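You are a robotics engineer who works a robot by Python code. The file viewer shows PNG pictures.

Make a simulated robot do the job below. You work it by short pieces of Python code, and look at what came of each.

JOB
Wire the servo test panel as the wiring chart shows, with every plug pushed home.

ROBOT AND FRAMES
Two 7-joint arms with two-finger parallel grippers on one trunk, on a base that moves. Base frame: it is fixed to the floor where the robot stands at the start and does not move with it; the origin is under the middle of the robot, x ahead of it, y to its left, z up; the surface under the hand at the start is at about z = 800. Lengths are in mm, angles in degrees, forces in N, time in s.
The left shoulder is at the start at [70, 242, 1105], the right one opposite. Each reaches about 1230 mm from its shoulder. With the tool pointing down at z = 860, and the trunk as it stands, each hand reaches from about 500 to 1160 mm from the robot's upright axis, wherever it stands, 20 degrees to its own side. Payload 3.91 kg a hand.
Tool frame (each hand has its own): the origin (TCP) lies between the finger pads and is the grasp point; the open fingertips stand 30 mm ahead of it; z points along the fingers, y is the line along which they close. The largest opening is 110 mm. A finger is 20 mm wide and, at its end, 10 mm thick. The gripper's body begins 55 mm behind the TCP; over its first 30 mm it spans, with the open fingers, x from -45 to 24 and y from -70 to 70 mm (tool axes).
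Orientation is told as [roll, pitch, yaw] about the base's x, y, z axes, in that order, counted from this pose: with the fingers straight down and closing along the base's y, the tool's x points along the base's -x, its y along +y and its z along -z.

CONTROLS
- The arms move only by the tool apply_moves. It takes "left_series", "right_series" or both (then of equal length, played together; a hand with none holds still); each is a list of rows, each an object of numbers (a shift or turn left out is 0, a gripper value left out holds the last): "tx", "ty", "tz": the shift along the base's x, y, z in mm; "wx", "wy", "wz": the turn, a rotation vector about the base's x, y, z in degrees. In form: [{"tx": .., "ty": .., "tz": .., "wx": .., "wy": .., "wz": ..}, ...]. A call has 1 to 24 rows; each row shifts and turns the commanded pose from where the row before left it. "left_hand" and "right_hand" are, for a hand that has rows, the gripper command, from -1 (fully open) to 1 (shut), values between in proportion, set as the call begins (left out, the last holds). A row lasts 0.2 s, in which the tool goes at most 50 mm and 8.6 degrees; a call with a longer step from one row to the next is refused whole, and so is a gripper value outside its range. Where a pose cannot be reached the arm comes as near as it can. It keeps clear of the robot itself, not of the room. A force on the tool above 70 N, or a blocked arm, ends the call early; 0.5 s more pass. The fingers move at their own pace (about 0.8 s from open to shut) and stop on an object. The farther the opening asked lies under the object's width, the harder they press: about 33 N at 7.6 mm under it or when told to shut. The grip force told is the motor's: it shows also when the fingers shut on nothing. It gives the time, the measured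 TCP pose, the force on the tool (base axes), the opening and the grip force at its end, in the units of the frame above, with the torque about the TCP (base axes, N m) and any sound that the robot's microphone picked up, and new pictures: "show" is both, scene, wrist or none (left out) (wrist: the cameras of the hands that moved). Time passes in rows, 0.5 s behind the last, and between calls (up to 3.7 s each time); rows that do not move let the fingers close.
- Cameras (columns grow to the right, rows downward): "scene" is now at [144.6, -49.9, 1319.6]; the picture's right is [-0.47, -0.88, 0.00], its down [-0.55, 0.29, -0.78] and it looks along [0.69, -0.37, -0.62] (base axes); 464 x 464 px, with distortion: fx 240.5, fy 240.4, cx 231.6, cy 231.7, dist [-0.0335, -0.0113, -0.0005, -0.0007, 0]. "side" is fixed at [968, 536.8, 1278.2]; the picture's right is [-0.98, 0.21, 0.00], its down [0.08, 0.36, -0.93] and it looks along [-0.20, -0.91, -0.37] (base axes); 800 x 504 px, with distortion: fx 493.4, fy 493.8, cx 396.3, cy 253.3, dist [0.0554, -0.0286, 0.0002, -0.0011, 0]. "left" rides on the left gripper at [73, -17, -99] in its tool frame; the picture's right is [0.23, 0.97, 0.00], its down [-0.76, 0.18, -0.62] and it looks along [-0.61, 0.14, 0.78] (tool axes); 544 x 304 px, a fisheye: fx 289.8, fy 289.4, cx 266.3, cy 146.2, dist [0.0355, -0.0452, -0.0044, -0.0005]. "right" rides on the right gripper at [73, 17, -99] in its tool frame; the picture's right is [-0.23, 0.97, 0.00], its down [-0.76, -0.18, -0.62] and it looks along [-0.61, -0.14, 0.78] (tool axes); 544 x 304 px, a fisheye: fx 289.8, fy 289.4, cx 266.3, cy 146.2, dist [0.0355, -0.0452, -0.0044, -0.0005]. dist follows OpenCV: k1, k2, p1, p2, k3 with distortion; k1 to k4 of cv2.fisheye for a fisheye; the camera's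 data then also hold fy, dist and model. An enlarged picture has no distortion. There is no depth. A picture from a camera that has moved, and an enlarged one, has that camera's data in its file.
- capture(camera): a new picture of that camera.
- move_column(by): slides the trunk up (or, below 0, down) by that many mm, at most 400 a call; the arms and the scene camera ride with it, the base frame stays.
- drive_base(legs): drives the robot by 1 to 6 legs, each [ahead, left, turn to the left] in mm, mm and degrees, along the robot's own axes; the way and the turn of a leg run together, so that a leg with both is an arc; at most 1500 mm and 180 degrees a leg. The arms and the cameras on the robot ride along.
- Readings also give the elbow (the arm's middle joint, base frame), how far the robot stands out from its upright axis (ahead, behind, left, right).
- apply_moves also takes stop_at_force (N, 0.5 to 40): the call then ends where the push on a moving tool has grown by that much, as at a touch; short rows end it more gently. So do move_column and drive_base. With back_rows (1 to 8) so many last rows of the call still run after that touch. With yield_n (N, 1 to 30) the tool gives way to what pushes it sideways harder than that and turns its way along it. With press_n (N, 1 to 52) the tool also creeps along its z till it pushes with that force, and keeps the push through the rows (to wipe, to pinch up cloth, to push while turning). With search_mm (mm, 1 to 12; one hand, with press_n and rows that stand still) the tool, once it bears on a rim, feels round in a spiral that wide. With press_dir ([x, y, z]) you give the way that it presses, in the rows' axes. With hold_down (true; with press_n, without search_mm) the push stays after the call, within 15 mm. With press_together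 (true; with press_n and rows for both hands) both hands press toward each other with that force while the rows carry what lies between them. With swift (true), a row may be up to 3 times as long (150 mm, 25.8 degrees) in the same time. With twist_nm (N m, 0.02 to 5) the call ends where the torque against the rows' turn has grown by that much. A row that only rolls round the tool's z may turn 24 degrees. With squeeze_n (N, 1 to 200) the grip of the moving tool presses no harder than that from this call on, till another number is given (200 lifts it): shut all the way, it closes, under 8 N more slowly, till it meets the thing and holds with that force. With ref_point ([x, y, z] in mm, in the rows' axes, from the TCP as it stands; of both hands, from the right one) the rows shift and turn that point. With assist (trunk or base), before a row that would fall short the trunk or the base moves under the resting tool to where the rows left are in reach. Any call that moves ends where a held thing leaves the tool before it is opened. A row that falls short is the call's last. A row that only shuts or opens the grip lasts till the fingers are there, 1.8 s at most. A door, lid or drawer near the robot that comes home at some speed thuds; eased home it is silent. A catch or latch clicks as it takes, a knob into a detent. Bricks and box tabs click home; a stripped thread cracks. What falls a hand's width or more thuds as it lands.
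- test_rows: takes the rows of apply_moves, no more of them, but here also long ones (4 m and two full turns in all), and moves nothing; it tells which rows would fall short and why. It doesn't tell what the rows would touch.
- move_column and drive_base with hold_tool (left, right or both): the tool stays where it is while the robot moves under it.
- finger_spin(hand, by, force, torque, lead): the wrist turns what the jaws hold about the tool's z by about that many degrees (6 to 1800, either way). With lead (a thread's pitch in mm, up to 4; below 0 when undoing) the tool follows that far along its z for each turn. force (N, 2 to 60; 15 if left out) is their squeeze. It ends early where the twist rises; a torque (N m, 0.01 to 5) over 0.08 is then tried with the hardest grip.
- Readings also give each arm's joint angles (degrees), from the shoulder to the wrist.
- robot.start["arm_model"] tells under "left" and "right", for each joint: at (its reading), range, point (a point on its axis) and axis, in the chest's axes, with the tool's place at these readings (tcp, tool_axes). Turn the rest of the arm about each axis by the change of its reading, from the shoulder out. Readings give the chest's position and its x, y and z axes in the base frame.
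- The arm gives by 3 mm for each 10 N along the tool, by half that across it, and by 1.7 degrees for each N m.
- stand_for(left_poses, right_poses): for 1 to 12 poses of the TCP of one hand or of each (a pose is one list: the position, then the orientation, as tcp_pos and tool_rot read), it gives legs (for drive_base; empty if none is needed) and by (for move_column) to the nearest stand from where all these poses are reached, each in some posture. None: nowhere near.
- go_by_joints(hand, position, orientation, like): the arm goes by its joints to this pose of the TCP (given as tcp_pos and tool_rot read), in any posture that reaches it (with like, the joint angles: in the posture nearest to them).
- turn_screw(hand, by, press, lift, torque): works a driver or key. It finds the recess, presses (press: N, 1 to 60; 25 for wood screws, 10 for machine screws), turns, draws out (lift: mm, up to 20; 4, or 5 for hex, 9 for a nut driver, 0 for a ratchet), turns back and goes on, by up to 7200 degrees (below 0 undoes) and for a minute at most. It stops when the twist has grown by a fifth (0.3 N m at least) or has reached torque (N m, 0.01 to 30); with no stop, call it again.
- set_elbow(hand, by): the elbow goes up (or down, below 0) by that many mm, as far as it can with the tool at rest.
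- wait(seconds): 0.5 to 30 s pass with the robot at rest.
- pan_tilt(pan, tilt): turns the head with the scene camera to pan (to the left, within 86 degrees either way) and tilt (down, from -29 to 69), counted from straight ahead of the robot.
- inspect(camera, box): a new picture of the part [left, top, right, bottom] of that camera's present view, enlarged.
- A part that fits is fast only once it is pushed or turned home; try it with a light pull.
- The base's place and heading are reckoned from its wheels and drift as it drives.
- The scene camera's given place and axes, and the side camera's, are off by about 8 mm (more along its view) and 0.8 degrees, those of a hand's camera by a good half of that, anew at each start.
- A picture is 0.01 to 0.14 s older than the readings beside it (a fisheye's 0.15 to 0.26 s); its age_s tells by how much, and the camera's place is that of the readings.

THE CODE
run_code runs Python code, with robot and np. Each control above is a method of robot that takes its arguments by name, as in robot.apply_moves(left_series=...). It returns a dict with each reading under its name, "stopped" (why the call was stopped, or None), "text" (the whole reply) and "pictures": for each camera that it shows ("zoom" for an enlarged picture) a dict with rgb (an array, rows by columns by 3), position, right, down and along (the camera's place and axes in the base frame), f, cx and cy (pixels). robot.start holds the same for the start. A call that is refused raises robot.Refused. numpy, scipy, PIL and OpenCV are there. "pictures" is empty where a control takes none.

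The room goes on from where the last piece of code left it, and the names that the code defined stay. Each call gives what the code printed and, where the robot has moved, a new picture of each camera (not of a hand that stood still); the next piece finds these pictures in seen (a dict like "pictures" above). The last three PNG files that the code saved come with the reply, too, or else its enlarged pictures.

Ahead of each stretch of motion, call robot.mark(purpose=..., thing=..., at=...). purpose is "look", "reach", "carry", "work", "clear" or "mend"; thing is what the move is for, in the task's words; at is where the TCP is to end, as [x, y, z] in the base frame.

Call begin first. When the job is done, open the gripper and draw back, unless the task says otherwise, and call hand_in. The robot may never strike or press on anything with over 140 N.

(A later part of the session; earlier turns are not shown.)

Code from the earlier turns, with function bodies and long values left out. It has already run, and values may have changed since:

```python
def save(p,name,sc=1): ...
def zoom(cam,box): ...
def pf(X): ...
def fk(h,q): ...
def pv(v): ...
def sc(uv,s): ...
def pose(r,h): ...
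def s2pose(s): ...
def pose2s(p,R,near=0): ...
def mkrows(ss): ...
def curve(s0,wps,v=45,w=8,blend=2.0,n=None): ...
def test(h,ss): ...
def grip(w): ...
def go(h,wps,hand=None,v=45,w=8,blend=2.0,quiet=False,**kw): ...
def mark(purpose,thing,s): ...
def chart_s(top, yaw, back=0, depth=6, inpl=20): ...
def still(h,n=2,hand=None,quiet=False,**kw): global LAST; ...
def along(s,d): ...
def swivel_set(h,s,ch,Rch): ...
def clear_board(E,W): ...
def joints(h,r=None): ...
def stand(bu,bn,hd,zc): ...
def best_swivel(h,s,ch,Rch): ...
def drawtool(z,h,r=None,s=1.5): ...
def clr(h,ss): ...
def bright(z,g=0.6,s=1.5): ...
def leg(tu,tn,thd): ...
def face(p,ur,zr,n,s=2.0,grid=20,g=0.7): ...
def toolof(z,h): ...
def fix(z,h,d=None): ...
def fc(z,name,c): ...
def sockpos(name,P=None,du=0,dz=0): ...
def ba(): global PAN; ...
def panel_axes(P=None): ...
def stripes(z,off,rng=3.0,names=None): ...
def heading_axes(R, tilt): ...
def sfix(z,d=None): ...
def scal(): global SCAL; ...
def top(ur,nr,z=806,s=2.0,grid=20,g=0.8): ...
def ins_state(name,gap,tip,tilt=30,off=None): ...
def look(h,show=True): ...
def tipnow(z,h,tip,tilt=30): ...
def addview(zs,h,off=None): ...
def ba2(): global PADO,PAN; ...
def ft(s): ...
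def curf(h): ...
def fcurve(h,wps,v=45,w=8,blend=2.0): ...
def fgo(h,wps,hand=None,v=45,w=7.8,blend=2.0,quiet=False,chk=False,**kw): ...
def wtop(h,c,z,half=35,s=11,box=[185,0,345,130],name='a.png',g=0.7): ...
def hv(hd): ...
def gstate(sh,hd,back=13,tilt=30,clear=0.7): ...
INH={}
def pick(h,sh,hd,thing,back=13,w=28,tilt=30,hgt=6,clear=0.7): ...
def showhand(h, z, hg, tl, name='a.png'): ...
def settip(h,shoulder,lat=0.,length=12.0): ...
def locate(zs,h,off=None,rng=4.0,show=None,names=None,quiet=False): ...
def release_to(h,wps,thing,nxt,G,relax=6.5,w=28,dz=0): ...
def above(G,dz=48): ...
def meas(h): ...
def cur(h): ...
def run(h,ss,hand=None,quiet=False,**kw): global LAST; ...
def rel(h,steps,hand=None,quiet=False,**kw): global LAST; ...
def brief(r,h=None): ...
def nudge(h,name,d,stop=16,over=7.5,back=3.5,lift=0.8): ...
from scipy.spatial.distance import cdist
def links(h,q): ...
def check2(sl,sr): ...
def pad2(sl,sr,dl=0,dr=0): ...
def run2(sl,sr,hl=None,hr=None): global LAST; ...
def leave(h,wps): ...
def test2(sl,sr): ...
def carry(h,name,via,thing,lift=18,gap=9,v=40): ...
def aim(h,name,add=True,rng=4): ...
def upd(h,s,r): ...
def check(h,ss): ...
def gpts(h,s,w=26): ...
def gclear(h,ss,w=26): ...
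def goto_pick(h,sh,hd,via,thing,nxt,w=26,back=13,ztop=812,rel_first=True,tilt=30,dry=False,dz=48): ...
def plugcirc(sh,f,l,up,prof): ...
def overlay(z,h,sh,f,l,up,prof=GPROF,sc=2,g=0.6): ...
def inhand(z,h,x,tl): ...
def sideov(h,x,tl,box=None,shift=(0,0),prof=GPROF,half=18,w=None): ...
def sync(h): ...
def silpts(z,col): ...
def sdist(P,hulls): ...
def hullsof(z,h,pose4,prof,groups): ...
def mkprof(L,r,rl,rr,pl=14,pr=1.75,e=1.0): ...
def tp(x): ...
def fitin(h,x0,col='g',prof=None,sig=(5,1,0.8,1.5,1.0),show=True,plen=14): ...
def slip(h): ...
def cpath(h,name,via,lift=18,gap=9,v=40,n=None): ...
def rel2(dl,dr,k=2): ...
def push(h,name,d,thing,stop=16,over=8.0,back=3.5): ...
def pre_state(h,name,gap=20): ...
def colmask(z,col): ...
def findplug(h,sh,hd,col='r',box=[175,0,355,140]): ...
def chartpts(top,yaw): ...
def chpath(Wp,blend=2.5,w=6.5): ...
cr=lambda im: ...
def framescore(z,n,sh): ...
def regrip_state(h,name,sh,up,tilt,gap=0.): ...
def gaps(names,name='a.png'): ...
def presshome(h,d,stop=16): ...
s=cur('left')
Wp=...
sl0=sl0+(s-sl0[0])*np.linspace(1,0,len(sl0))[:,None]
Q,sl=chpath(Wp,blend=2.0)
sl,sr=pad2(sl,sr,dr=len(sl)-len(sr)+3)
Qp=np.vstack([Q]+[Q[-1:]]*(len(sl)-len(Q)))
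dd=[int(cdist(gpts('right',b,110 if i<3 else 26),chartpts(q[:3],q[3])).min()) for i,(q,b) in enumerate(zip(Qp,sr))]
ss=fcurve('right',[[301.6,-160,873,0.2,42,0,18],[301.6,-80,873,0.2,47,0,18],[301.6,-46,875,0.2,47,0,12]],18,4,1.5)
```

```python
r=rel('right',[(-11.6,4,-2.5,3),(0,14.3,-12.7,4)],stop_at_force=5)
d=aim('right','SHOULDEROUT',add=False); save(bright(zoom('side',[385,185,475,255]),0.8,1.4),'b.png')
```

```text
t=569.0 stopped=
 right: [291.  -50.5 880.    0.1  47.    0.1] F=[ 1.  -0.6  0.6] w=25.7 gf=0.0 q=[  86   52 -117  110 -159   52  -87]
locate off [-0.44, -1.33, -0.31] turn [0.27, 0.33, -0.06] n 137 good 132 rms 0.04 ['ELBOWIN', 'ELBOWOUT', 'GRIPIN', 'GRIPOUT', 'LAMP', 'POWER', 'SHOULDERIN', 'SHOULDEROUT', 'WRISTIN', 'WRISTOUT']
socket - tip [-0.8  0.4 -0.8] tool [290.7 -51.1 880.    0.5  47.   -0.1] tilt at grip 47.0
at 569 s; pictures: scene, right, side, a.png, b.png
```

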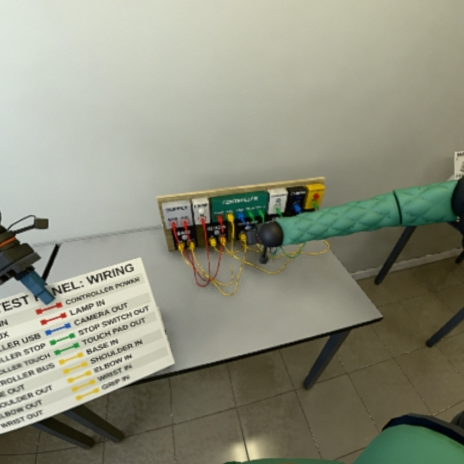

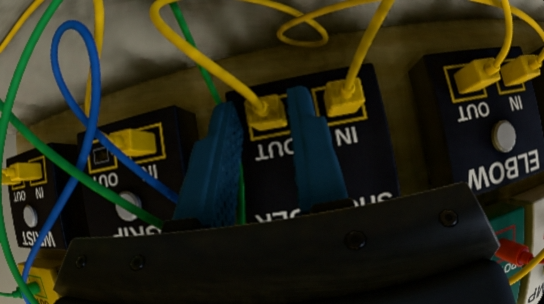

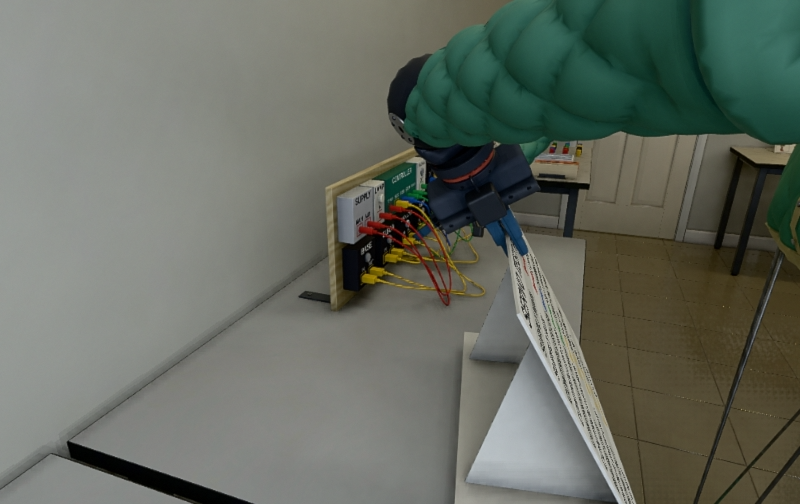

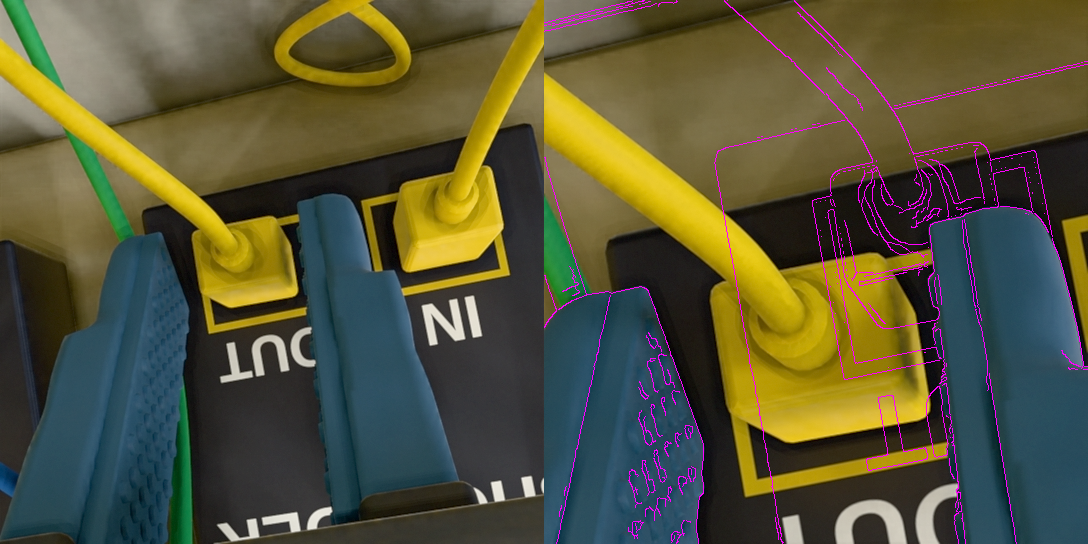

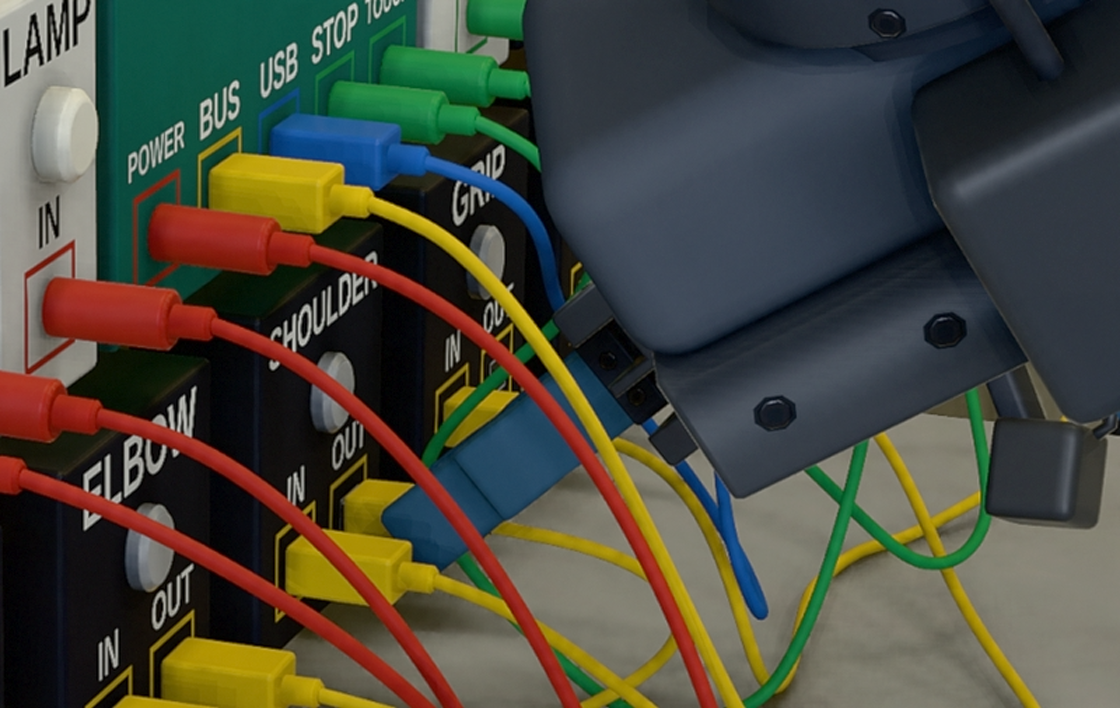

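```python
rel('right',[(-0.5,0,0,1)],hand=1); still('right',1,hand=1)
r=rel('right',[(0,12,0,7)],stop_at_force=16); gaps(['ELBOWIN','ELBOWOUT','SHOULDERIN','SHOULDEROUT'])
```

```text
t=569.6 stopped=
 right: [290.9 -50.8 880.    0.2  47.1  -0.1] F=[ 1.8 -1.1 -1.1] w=15.7 gf=33.0 q=[  86   52 -117  110 -159   52  -87]
t=569.9 stopped=
 right: [290.9 -50.8 880.1   0.1  46.8  -0.1] F=[ 2.5 -1.   0.1] w=15.7 gf=33.1 q=[  86   52 -117  110 -159   52  -87]
t=571.4 stopped=stopped in row 5 (right hand): the force on the tool changed
 right: [289.7 -50.2 879.    0.1  47.   -0.1] F=[ 1.9 -3.4  0.9] w=15.7 gf=32.8 q=[  86   52 -116  110 -159   52  -87]
ELBOWIN 0.8 | ELBOWOUT 0.28 | SHOULDERIN 0.32 | SHOULDEROUT 0.32 |
at 571 s; pictures: scene, right, side, a.png
```

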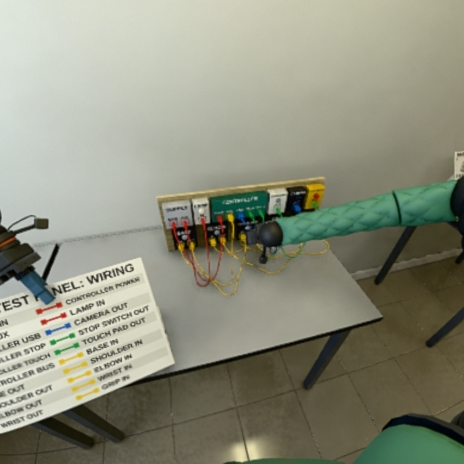

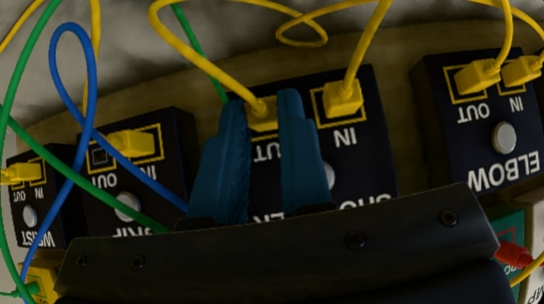

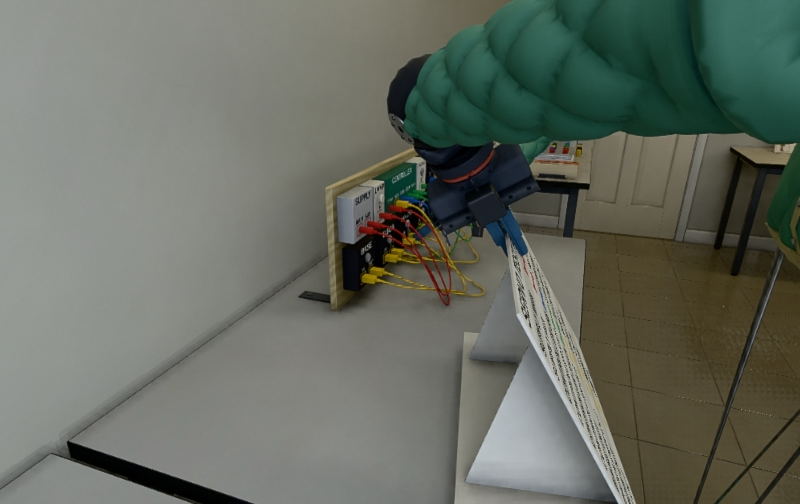

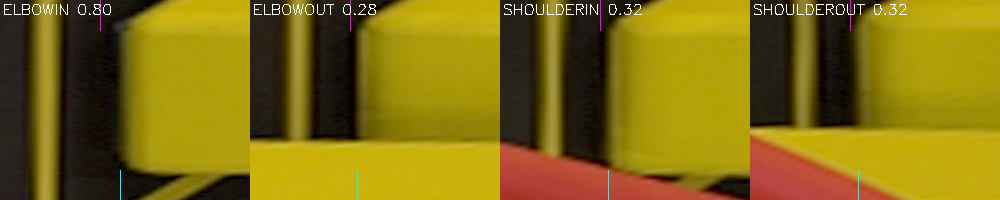

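```python
ue=float(pf(sockpos('ELBOWIN'))[0]); u0=curf('right')[0]; print(ue,u0)
s1=fcurve('right',[[u0,-46,875,0.2,47,0,10],[u0+3,-125,874,0.2,44,0,18]],18,4,1.0); s1=np.vstack([s1[:1]]*2+[s1])
s2=np.array([ft(q) for q in curve(along(s1[-1],30),[[u0+3,-205,885,0.2,39,0,28],[ue+10,-212,885,0.2,39,0,32],[ue,-185,878,0.2,41,0,18]],28,4,2.0)])
s3=np.array([ft(q) for q in curve(along(s2[-1],30),[[ue,-85,873,0.2,47,0,18],[ue,-46,875,0.2,47,0,12]],18,4,1.0)])
allp=np.vstack([s1,s2,s3,[ft(np.array([ue,-18,859,0.2,47,0]))]]); check('right',allp); rt=robot.test_rows(right_series=mkrows(allp[np.unique(np.round(np.linspace(0,len(allp)-1,24)).astype(int))])); print(rt['text'])
if 'every row' in rt['text']:
    mark('mend','yellow cable, plug in ELBOW IN pressed home',ft(np.array([ue,-28,859,0.2,47,0])))
    r=run('right',s1,hand=grip(26),stop_at_force=5)
    if not r['stopped']:
        r=run('right',np.array([ft(q) for q in curve(curf('right'),[[u0+3,-205,885,0.2,39,0,28],[ue+10,-212,885,0.2,39,0,32],[ue,-185,878,0.2,41,0,18]],28,4,2.0)]))
    gaps(['USB','STOP','TOUCH','SHOULDERIN','SHOULDEROUT']); save(bright(zoom('right',[120,0,420,220]),0.7,1.6),'b.png')
```

```text
124.92483010197513 289.1898682200062
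 ik worst 0.0 min [  84   36 -119  105 -158   51  -88] max [  88   61 -114  130 -153   74  -77] | arm-panel 170 other arm 407 chart 712
every row is in reach
t=577.1 stopped=
 right: [ 293.9 -146.6  897.3    0.3   44.3    0.2] F=[-0.1 -0.3  0.8] w=25.9 gf=0.0 q=[  87   59 -118  122 -159   58  -87]
  read - aim [ 1.6 -0.8  1.7  0.1  0.3  0.2]
t=579.7 stopped=
 right: [ 124.3 -204.7  901.3    0.2   40.6   -0. ] F=[0.4 0.3 0.1] w=25.9 gf=0.1 q=[  84   42 -114  126 -154   75  -77]
  read - aim [-0.7 -0.1  0.7  0.  -0.4 -0. ]
USB 0.64 | STOP 0.24 | TOUCH 0.28 | SHOULDERIN 0.32 | SHOULDEROUT 0.32 |
at 580 s; pictures: scene, right, side, a.png, b.png
```

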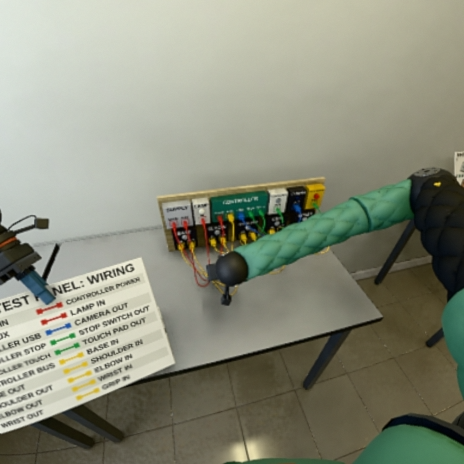

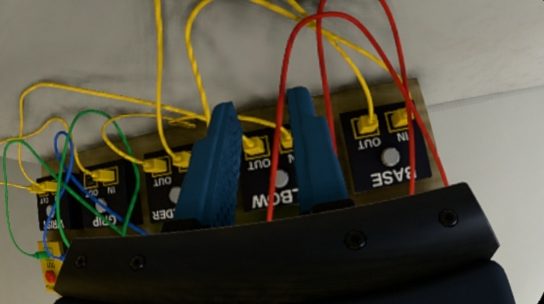

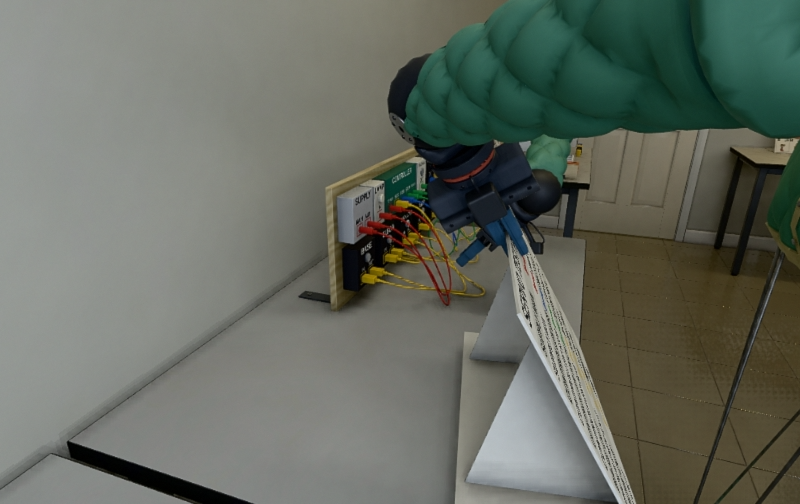

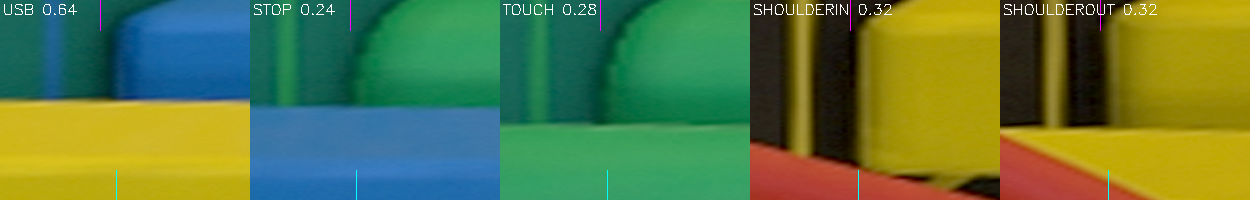

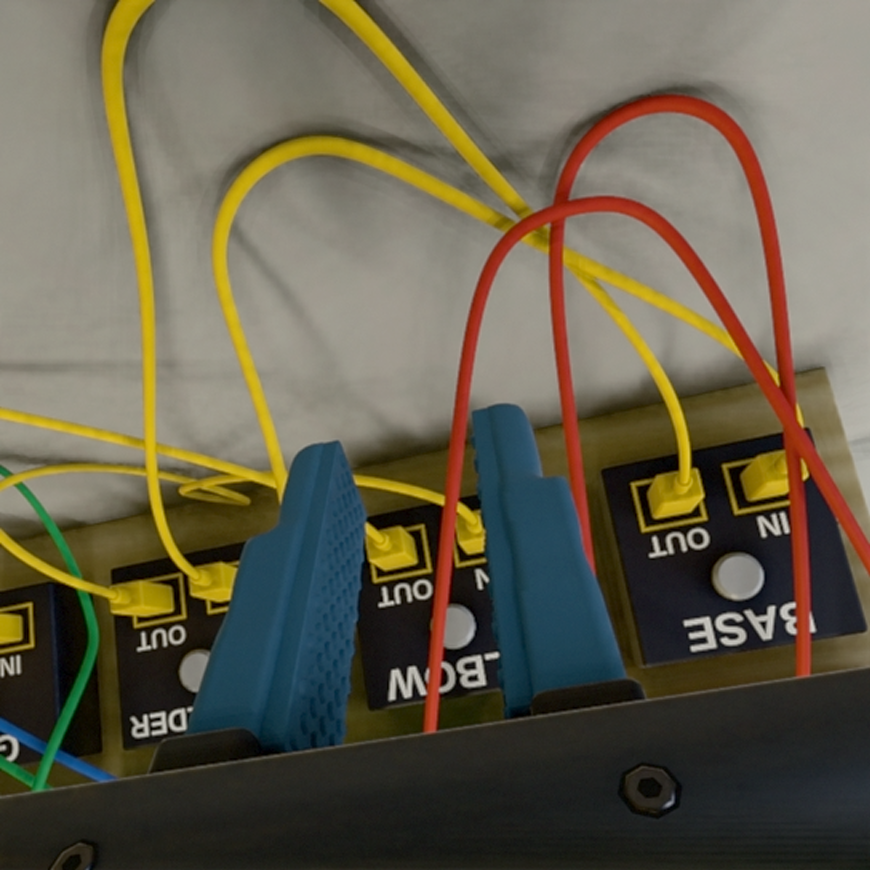

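```python
r=run('right',fcurve('right',[[ue,-85,873,0.2,47,0,18],[ue,-46,875,0.2,47,0,12]],18,4,1.0),stop_at_force=5)
d=aim('right','ELBOWIN',add=False); save(bright(zoom('side',[365,205,475,305]),0.8,1.4),'b.png')
```

```text
t=585.5 stopped=
 right: [125.5 -69.1 894.4  -0.1  46.7   0.3] F=[-0.5  0.5 -0.1] w=25.9 gf=0.1 q=[  84   38 -113  111 -157   65  -81]
  read - aim [ 0.5 -1.2 -1.1 -0.3 -0.3  0.3]
locate off [-1.25, 0.05, -0.63] turn [0.26, 0.41, -0.03] n 105 good 102 rms 0.05 ['AUX', 'BASEIN', 'BASEOUT', 'ELBOWIN', 'ELBOWOUT', 'GRIPIN', 'GRIPOUT', 'LAMP', 'MAIN', 'SHOULDERIN', 'SHOULDEROUT']
socket - tip [  0.6  19.5 -15.3] tool [123.4 -69.4 894.4   0.1  46.8   0.2] tilt at grip 47.0
at 586 s; pictures: scene, right, side, a.png, b.png
```

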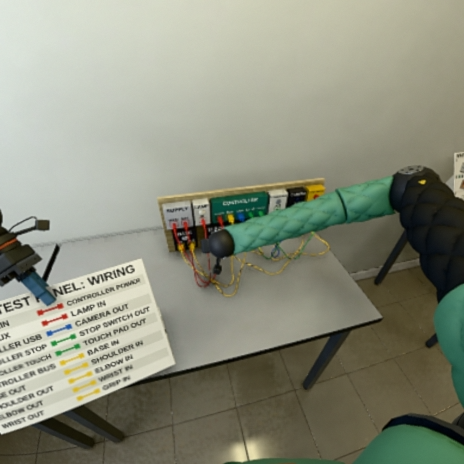

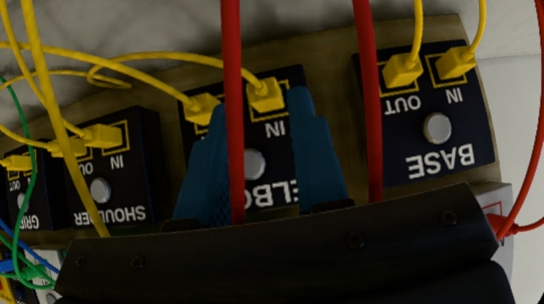

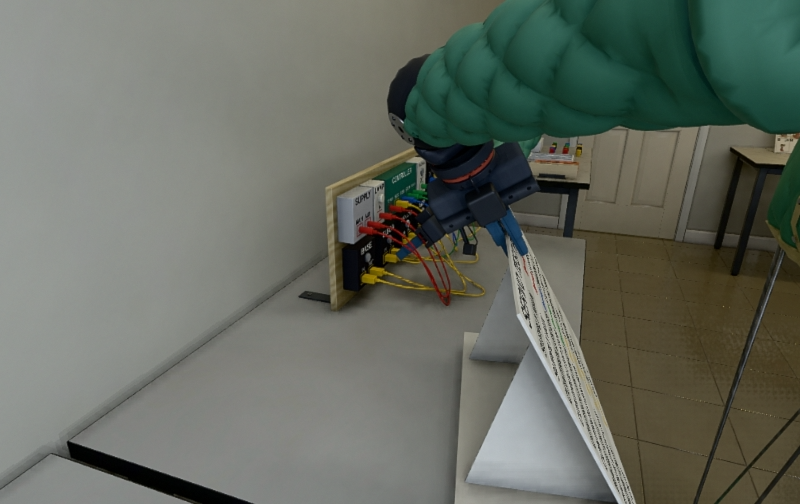

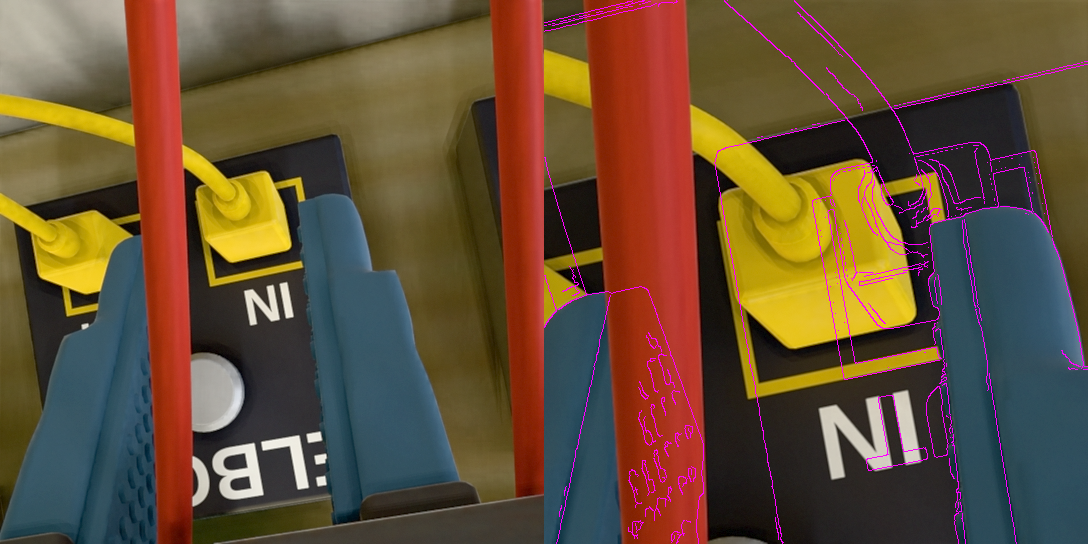

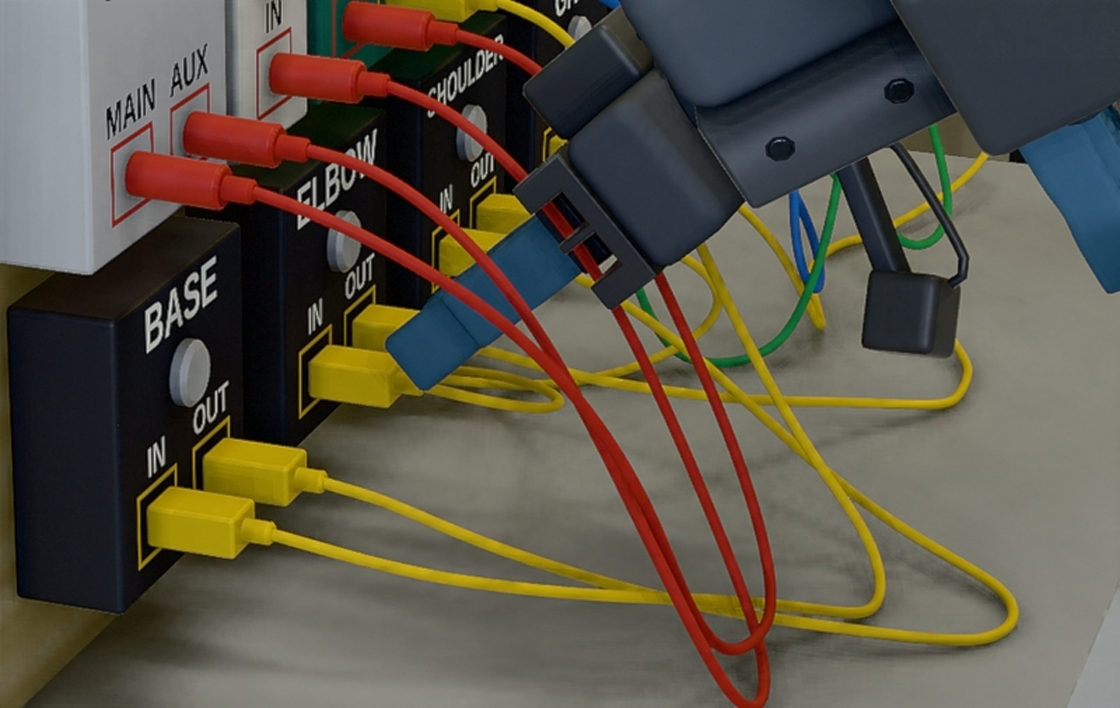

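```python
r=rel('right',[(0.3,18.3,-14.8,5)],stop_at_force=5)
if not r['stopped']:
    still('right',1,hand=1); r=rel('right',[(0,12,0,7)],stop_at_force=16)
gaps(['BASEOUT','ELBOWIN','ELBOWOUT','LAMP','POWER']); save(bright(zoom('side',[365,205,475,305]),0.8,1.2),'b.png')
```

```text
t=587.0 stopped=
 right: [123.3 -49.9 880.5  -0.1  46.9   0.3] F=[ 0.7 -0.7 -0.1] w=25.9 gf=0.3 q=[  83   37 -112  108 -157   63  -82]
t=587.6 stopped=
 right: [122.9 -50.2 880.1   0.   46.9   0.2] F=[-0.3 -0.9 -0.6] w=15.7 gf=32.8 q=[  83   37 -112  108 -157   63  -82]
t=589.3 stopped=stopped in row 6 (right hand): the force on the tool changed
 right: [123.1 -49.6 880.    0.3  47.   -0.1] F=[-0.9 -3.9  1.4] w=15.7 gf=33.3 q=[  83   37 -112  108 -157   63  -82]
BASEOUT 0.48 | ELBOWIN 0.12 | ELBOWOUT 0.28 | LAMP 0.72 | POWER 0.12 |
at 589 s; pictures: scene, right, side, a.png, b.png
```

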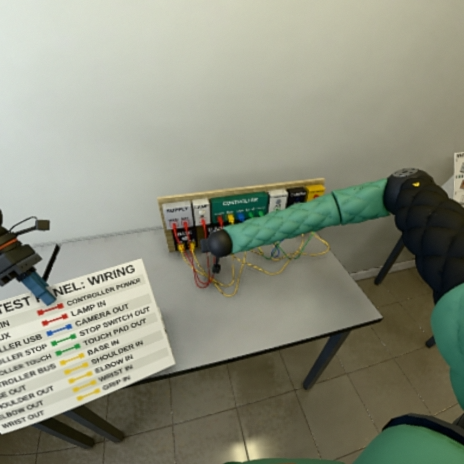

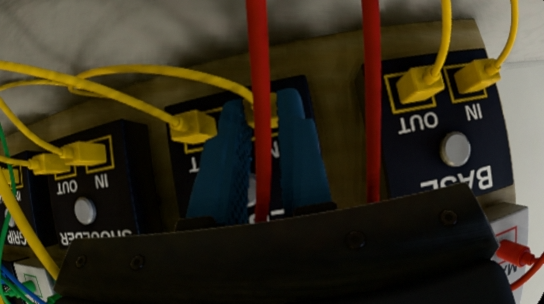

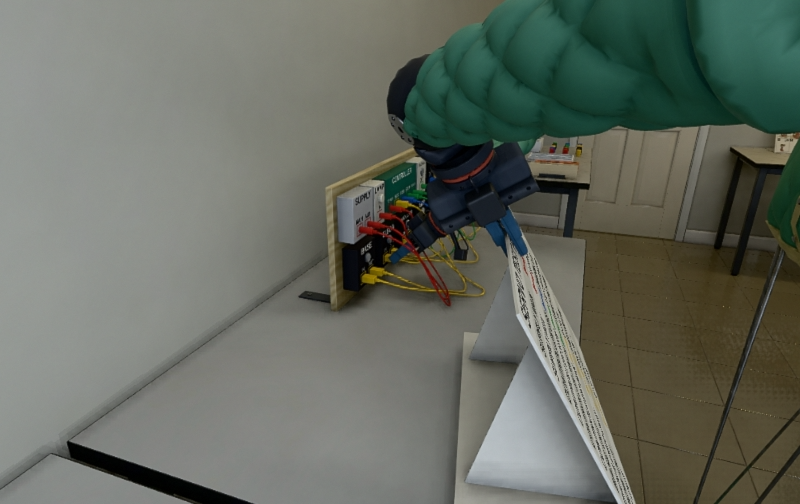

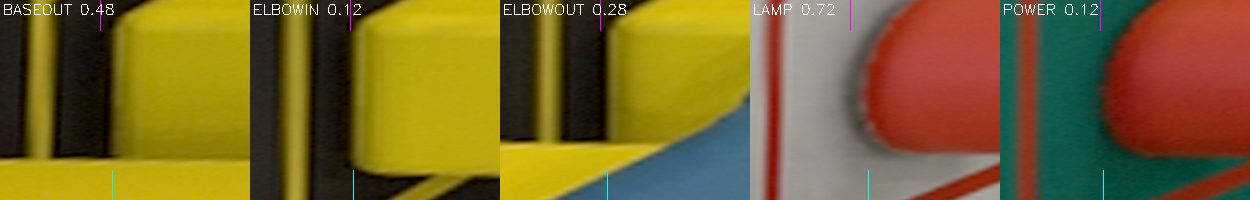

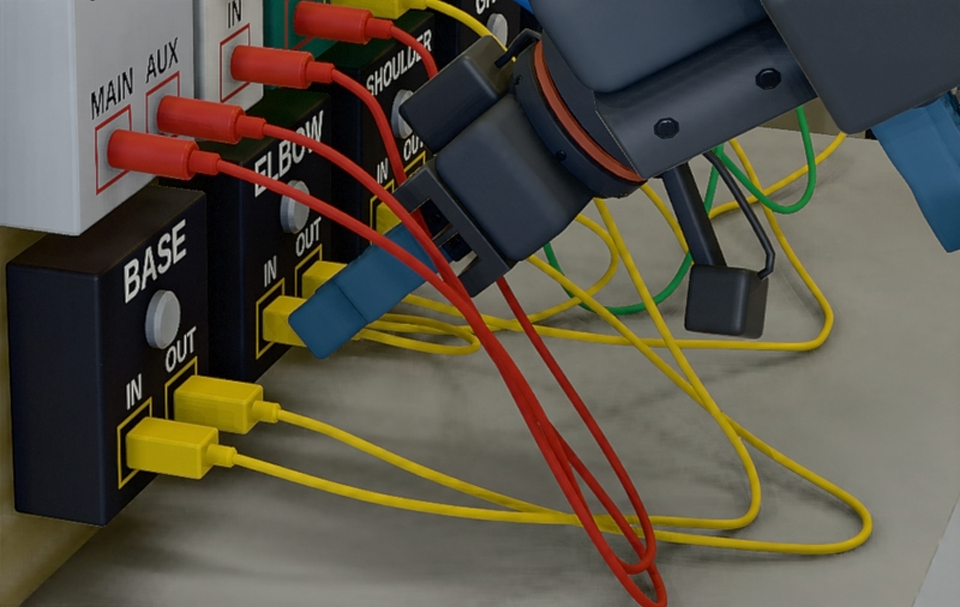

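```python
u0=curf('right')[0]
s1=fcurve('right',[[u0,-46,875,0.2,47,0,10],[u0,-160,876,0.2,42,0,18]],18,4,1.0); s1=np.vstack([s1[:1]]*2+[s1])
mark('clear','yellow cable, plug in ELBOW IN',s1[-1]); r=run('right',s1,hand=grip(26),stop_at_force=5)
gaps(['MAIN','AUX','LAMP','POWER','BUS','USB','BASEIN','BASEOUT','ELBOWIN','ELBOWOUT']); save(bright(zoom('side',[365,195,505,315]),0.8,1.3),'b.png')
```

```text
t=595.8 stopped=
 right: [ 126.1 -181.9  898.9    0.2   42.1    0.2] F=[-0.  -0.5  0.2] w=25.8 gf=0.2 q=[  83   42 -114  124 -156   73  -78]
  read - aim [ 2.8 -1.9  0.6  0.   0.1  0.2]
MAIN -0.2 | AUX -0.28 | LAMP 0.72 | POWER 0.12 | BUS 0.36 | USB 0.6 | BASEIN 0.24 | BASEOUT 0.48 | ELBOWIN 0.16 | ELBOWOUT 0.28 |
at 596 s; pictures: scene, right, side, a.png, b.png
```

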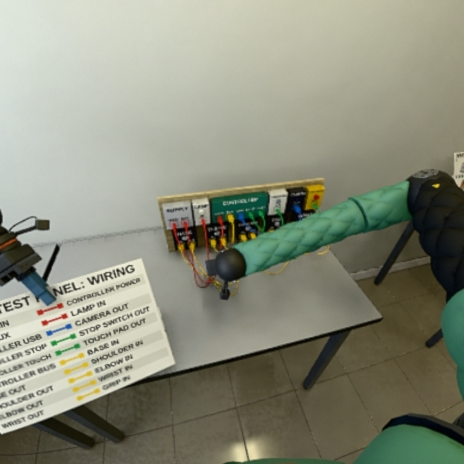

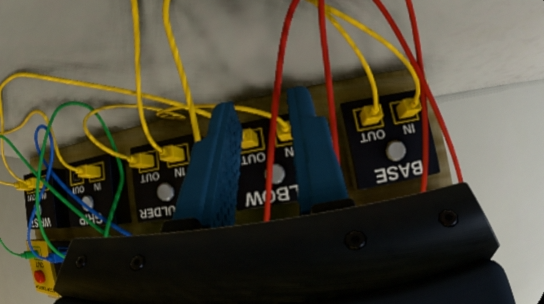

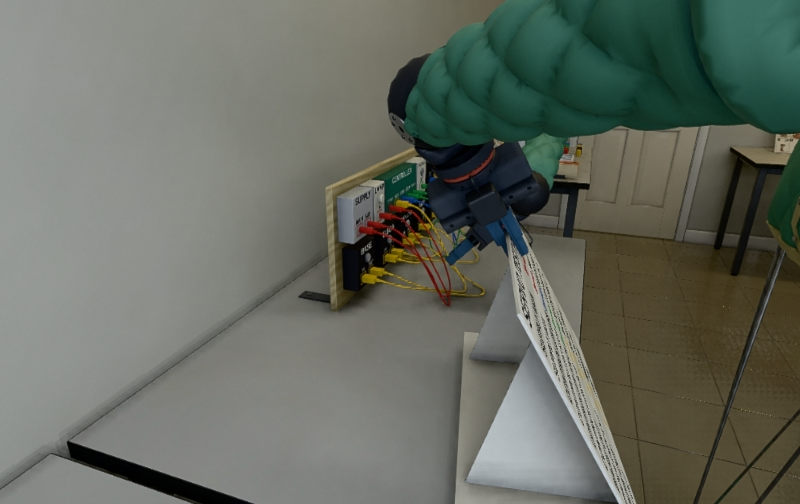

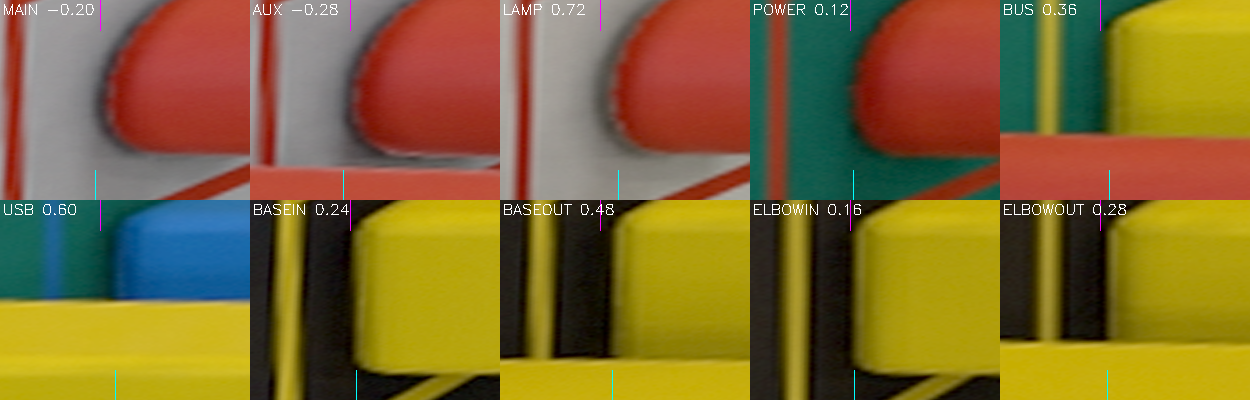

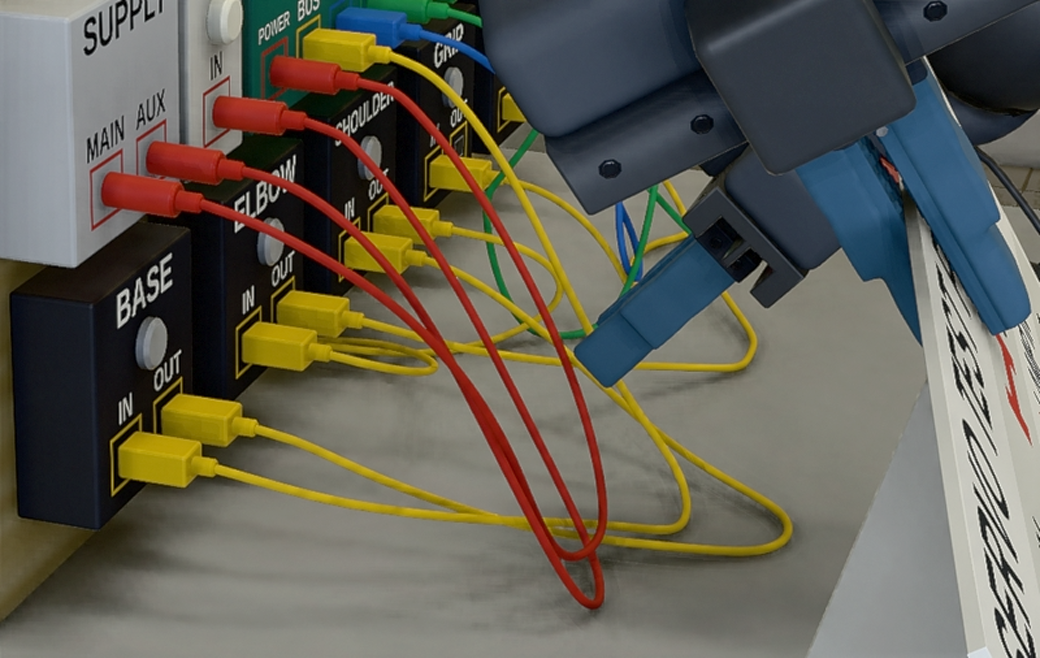

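```python
sr=fcurve('right',[[150,-215,895,0.2,38,0,24],[350,-240,950,-4,33,0,40],[735,-245,1052,-28,30,0,42]],42,7.8,2.0)
s=cur('left'); Wb=[np.r_[-290,-335,1095,12],[300,-325,1092,0,38],[379,-295,1084,0,24],[379,-291,1071,0,8]]
Q,sl=chpath(Wb,blend=2.0); sl=sl+(s-sl[0])*np.linspace(1,0,len(sl))[:,None]
sl,sr=pad2(sl,sr,dl=1); Qp=np.vstack([Q[:1],Q]+[Q[-1:]]*(len(sl)-len(Q)-1))
dd=[int(cdist(gpts('right',b,26),chartpts(q[:3],q[3])).min()) for q,b in zip(Qp,sr)]; print(len(sl),dd); check2(sl,sr)
if test2(sl,sr) and min(dd)>45:
    mark('carry','wiring chart, back to its place',chart_s([379,-139,1063],0)); r=run2(sl,sr)
    r=rel('left',[(0,1,-3,1),(0,0,-8,7)],stop_at_force=3.0); r=still('left',2)
    save(bright(zoom('side',[400,190,610,320]),0.8,1.4),'a.png')
```

```text
25 [158, 158, 148, 123, 102, 95, 90, 87, 85, 84, 81, 79, 80, 79, 77, 77, 80, 85, 88, 92, 84, 72, 66, 68, 69]
 arms apart min 336 chart min 251 ik worst 0.0 [  95.   -3. -104.   86.  -49.   60.  -10.] [ 105.   98. -110.  114. -116.   66. -130.]
 test: every row is in reach
t=601.6 stopped=
 left: [ 378.2 -292.5 1061.8  100.2  -17.2   31.7] F=[ 0.2  0.1 -2.8] w=2.7 gf=33.7 q=[  96   -2 -104   89  -50   58  -10]
 right: [ 726.7 -260.3 1076.6  -28.    30.     0.2] F=[-0.2  0.3 -0.7] w=25.8 gf=0.0 q=[  99   98 -103  116 -117   66 -128]
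  read - aim [-0.8  1.5 -4.  -0.1  0.   0.1] [-1.3 -2.1 -1.4  0.  -0.   0.2]
t=603.2 stopped=stopped in row 6 (left hand): the force on the tool changed 
 left: [ 378.5 -290.9 1057.7  100.2  -17.2   31.7] F=[-0.4 -0.7 -1.3] w=2.7 gf=32.9 q=[  96   -2 -104   88  -50   58  -10]
t=603.7 stopped=
 left: [ 378.5 -290.9 1057.7  100.1  -17.2   31.7] F=[ 0.   0.1 -2.2] w=2.7 gf=32.7 q=[  96   -2 -104   88  -50   58  -10]
at 604 s; pictures: scene, right, left, side, a.png
```

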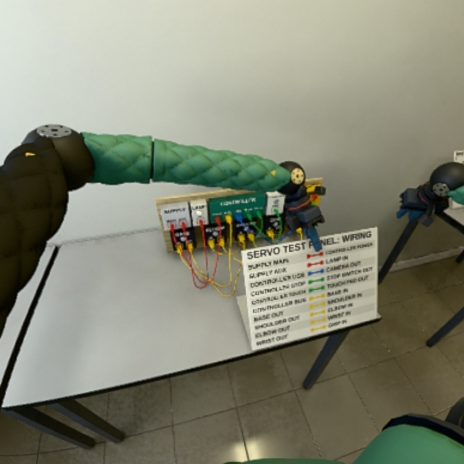

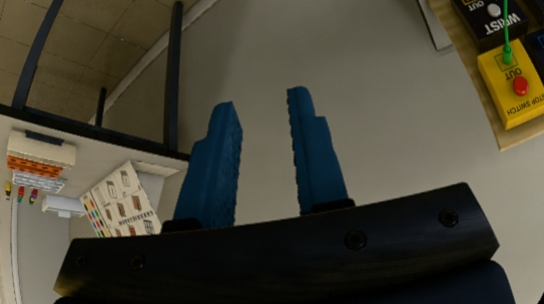

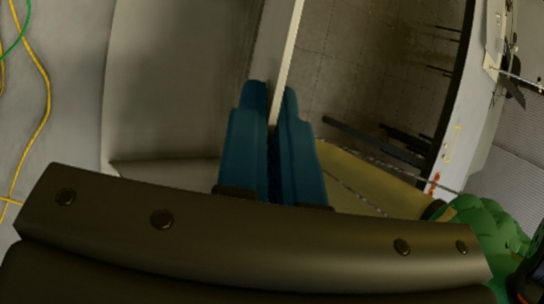

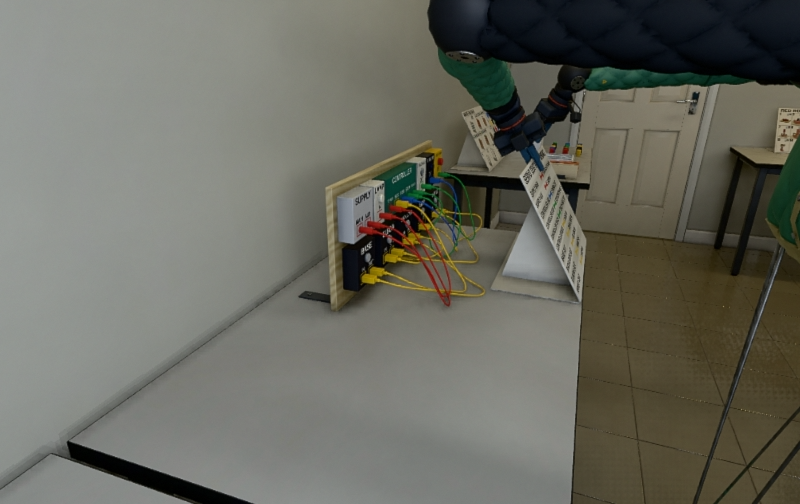

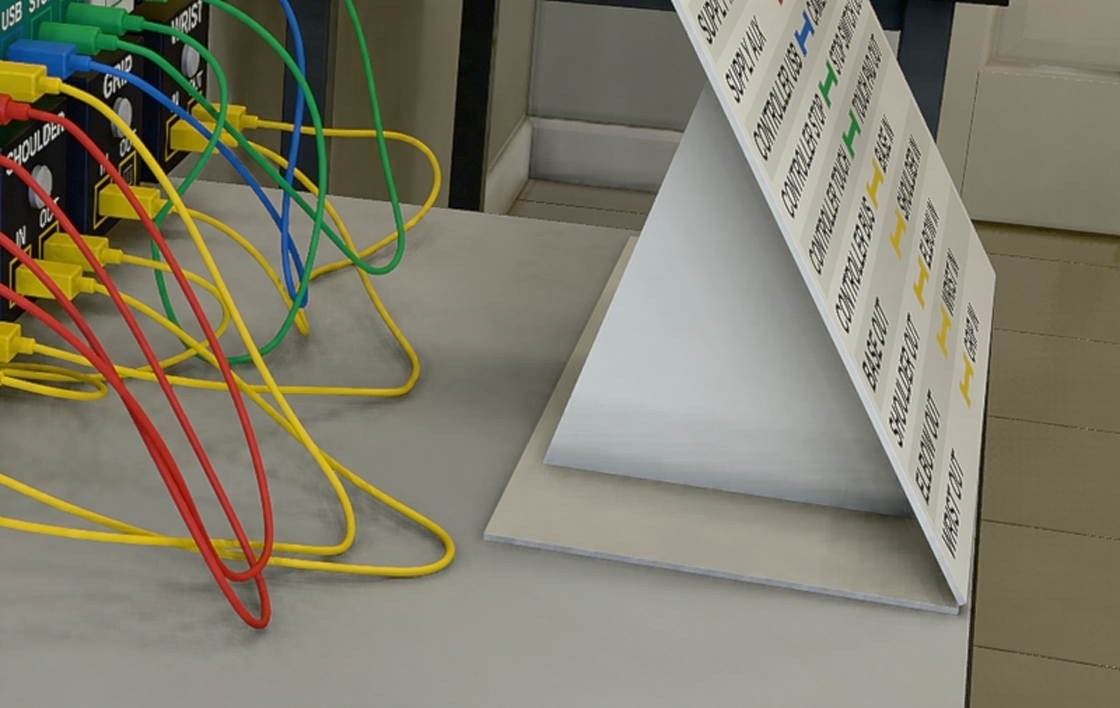

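```python
print(cur('left'), cur('right'))
from PIL import Image
p=robot.capture(camera='side')['pictures']['side']
Image.fromarray(p['rgb']).resize((1600,1008)).save('side_now.png')
Image.fromarray(robot.start['pictures']['side']['rgb']).resize((1600,1008)).save('side_start.png')
p=robot.capture(camera='scene')['pictures']['scene']
Image.fromarray(p['rgb']).resize((928,928)).save('scene_now.png')
```

```text
[ 378.5 -290.9 1057.7  100.1  -17.2   31.7] [ 727.3 -259.3 1077.3  -28.    30.     0.1]
at 604 s; pictures: side_now.png, side_start.png, scene_now.png
```

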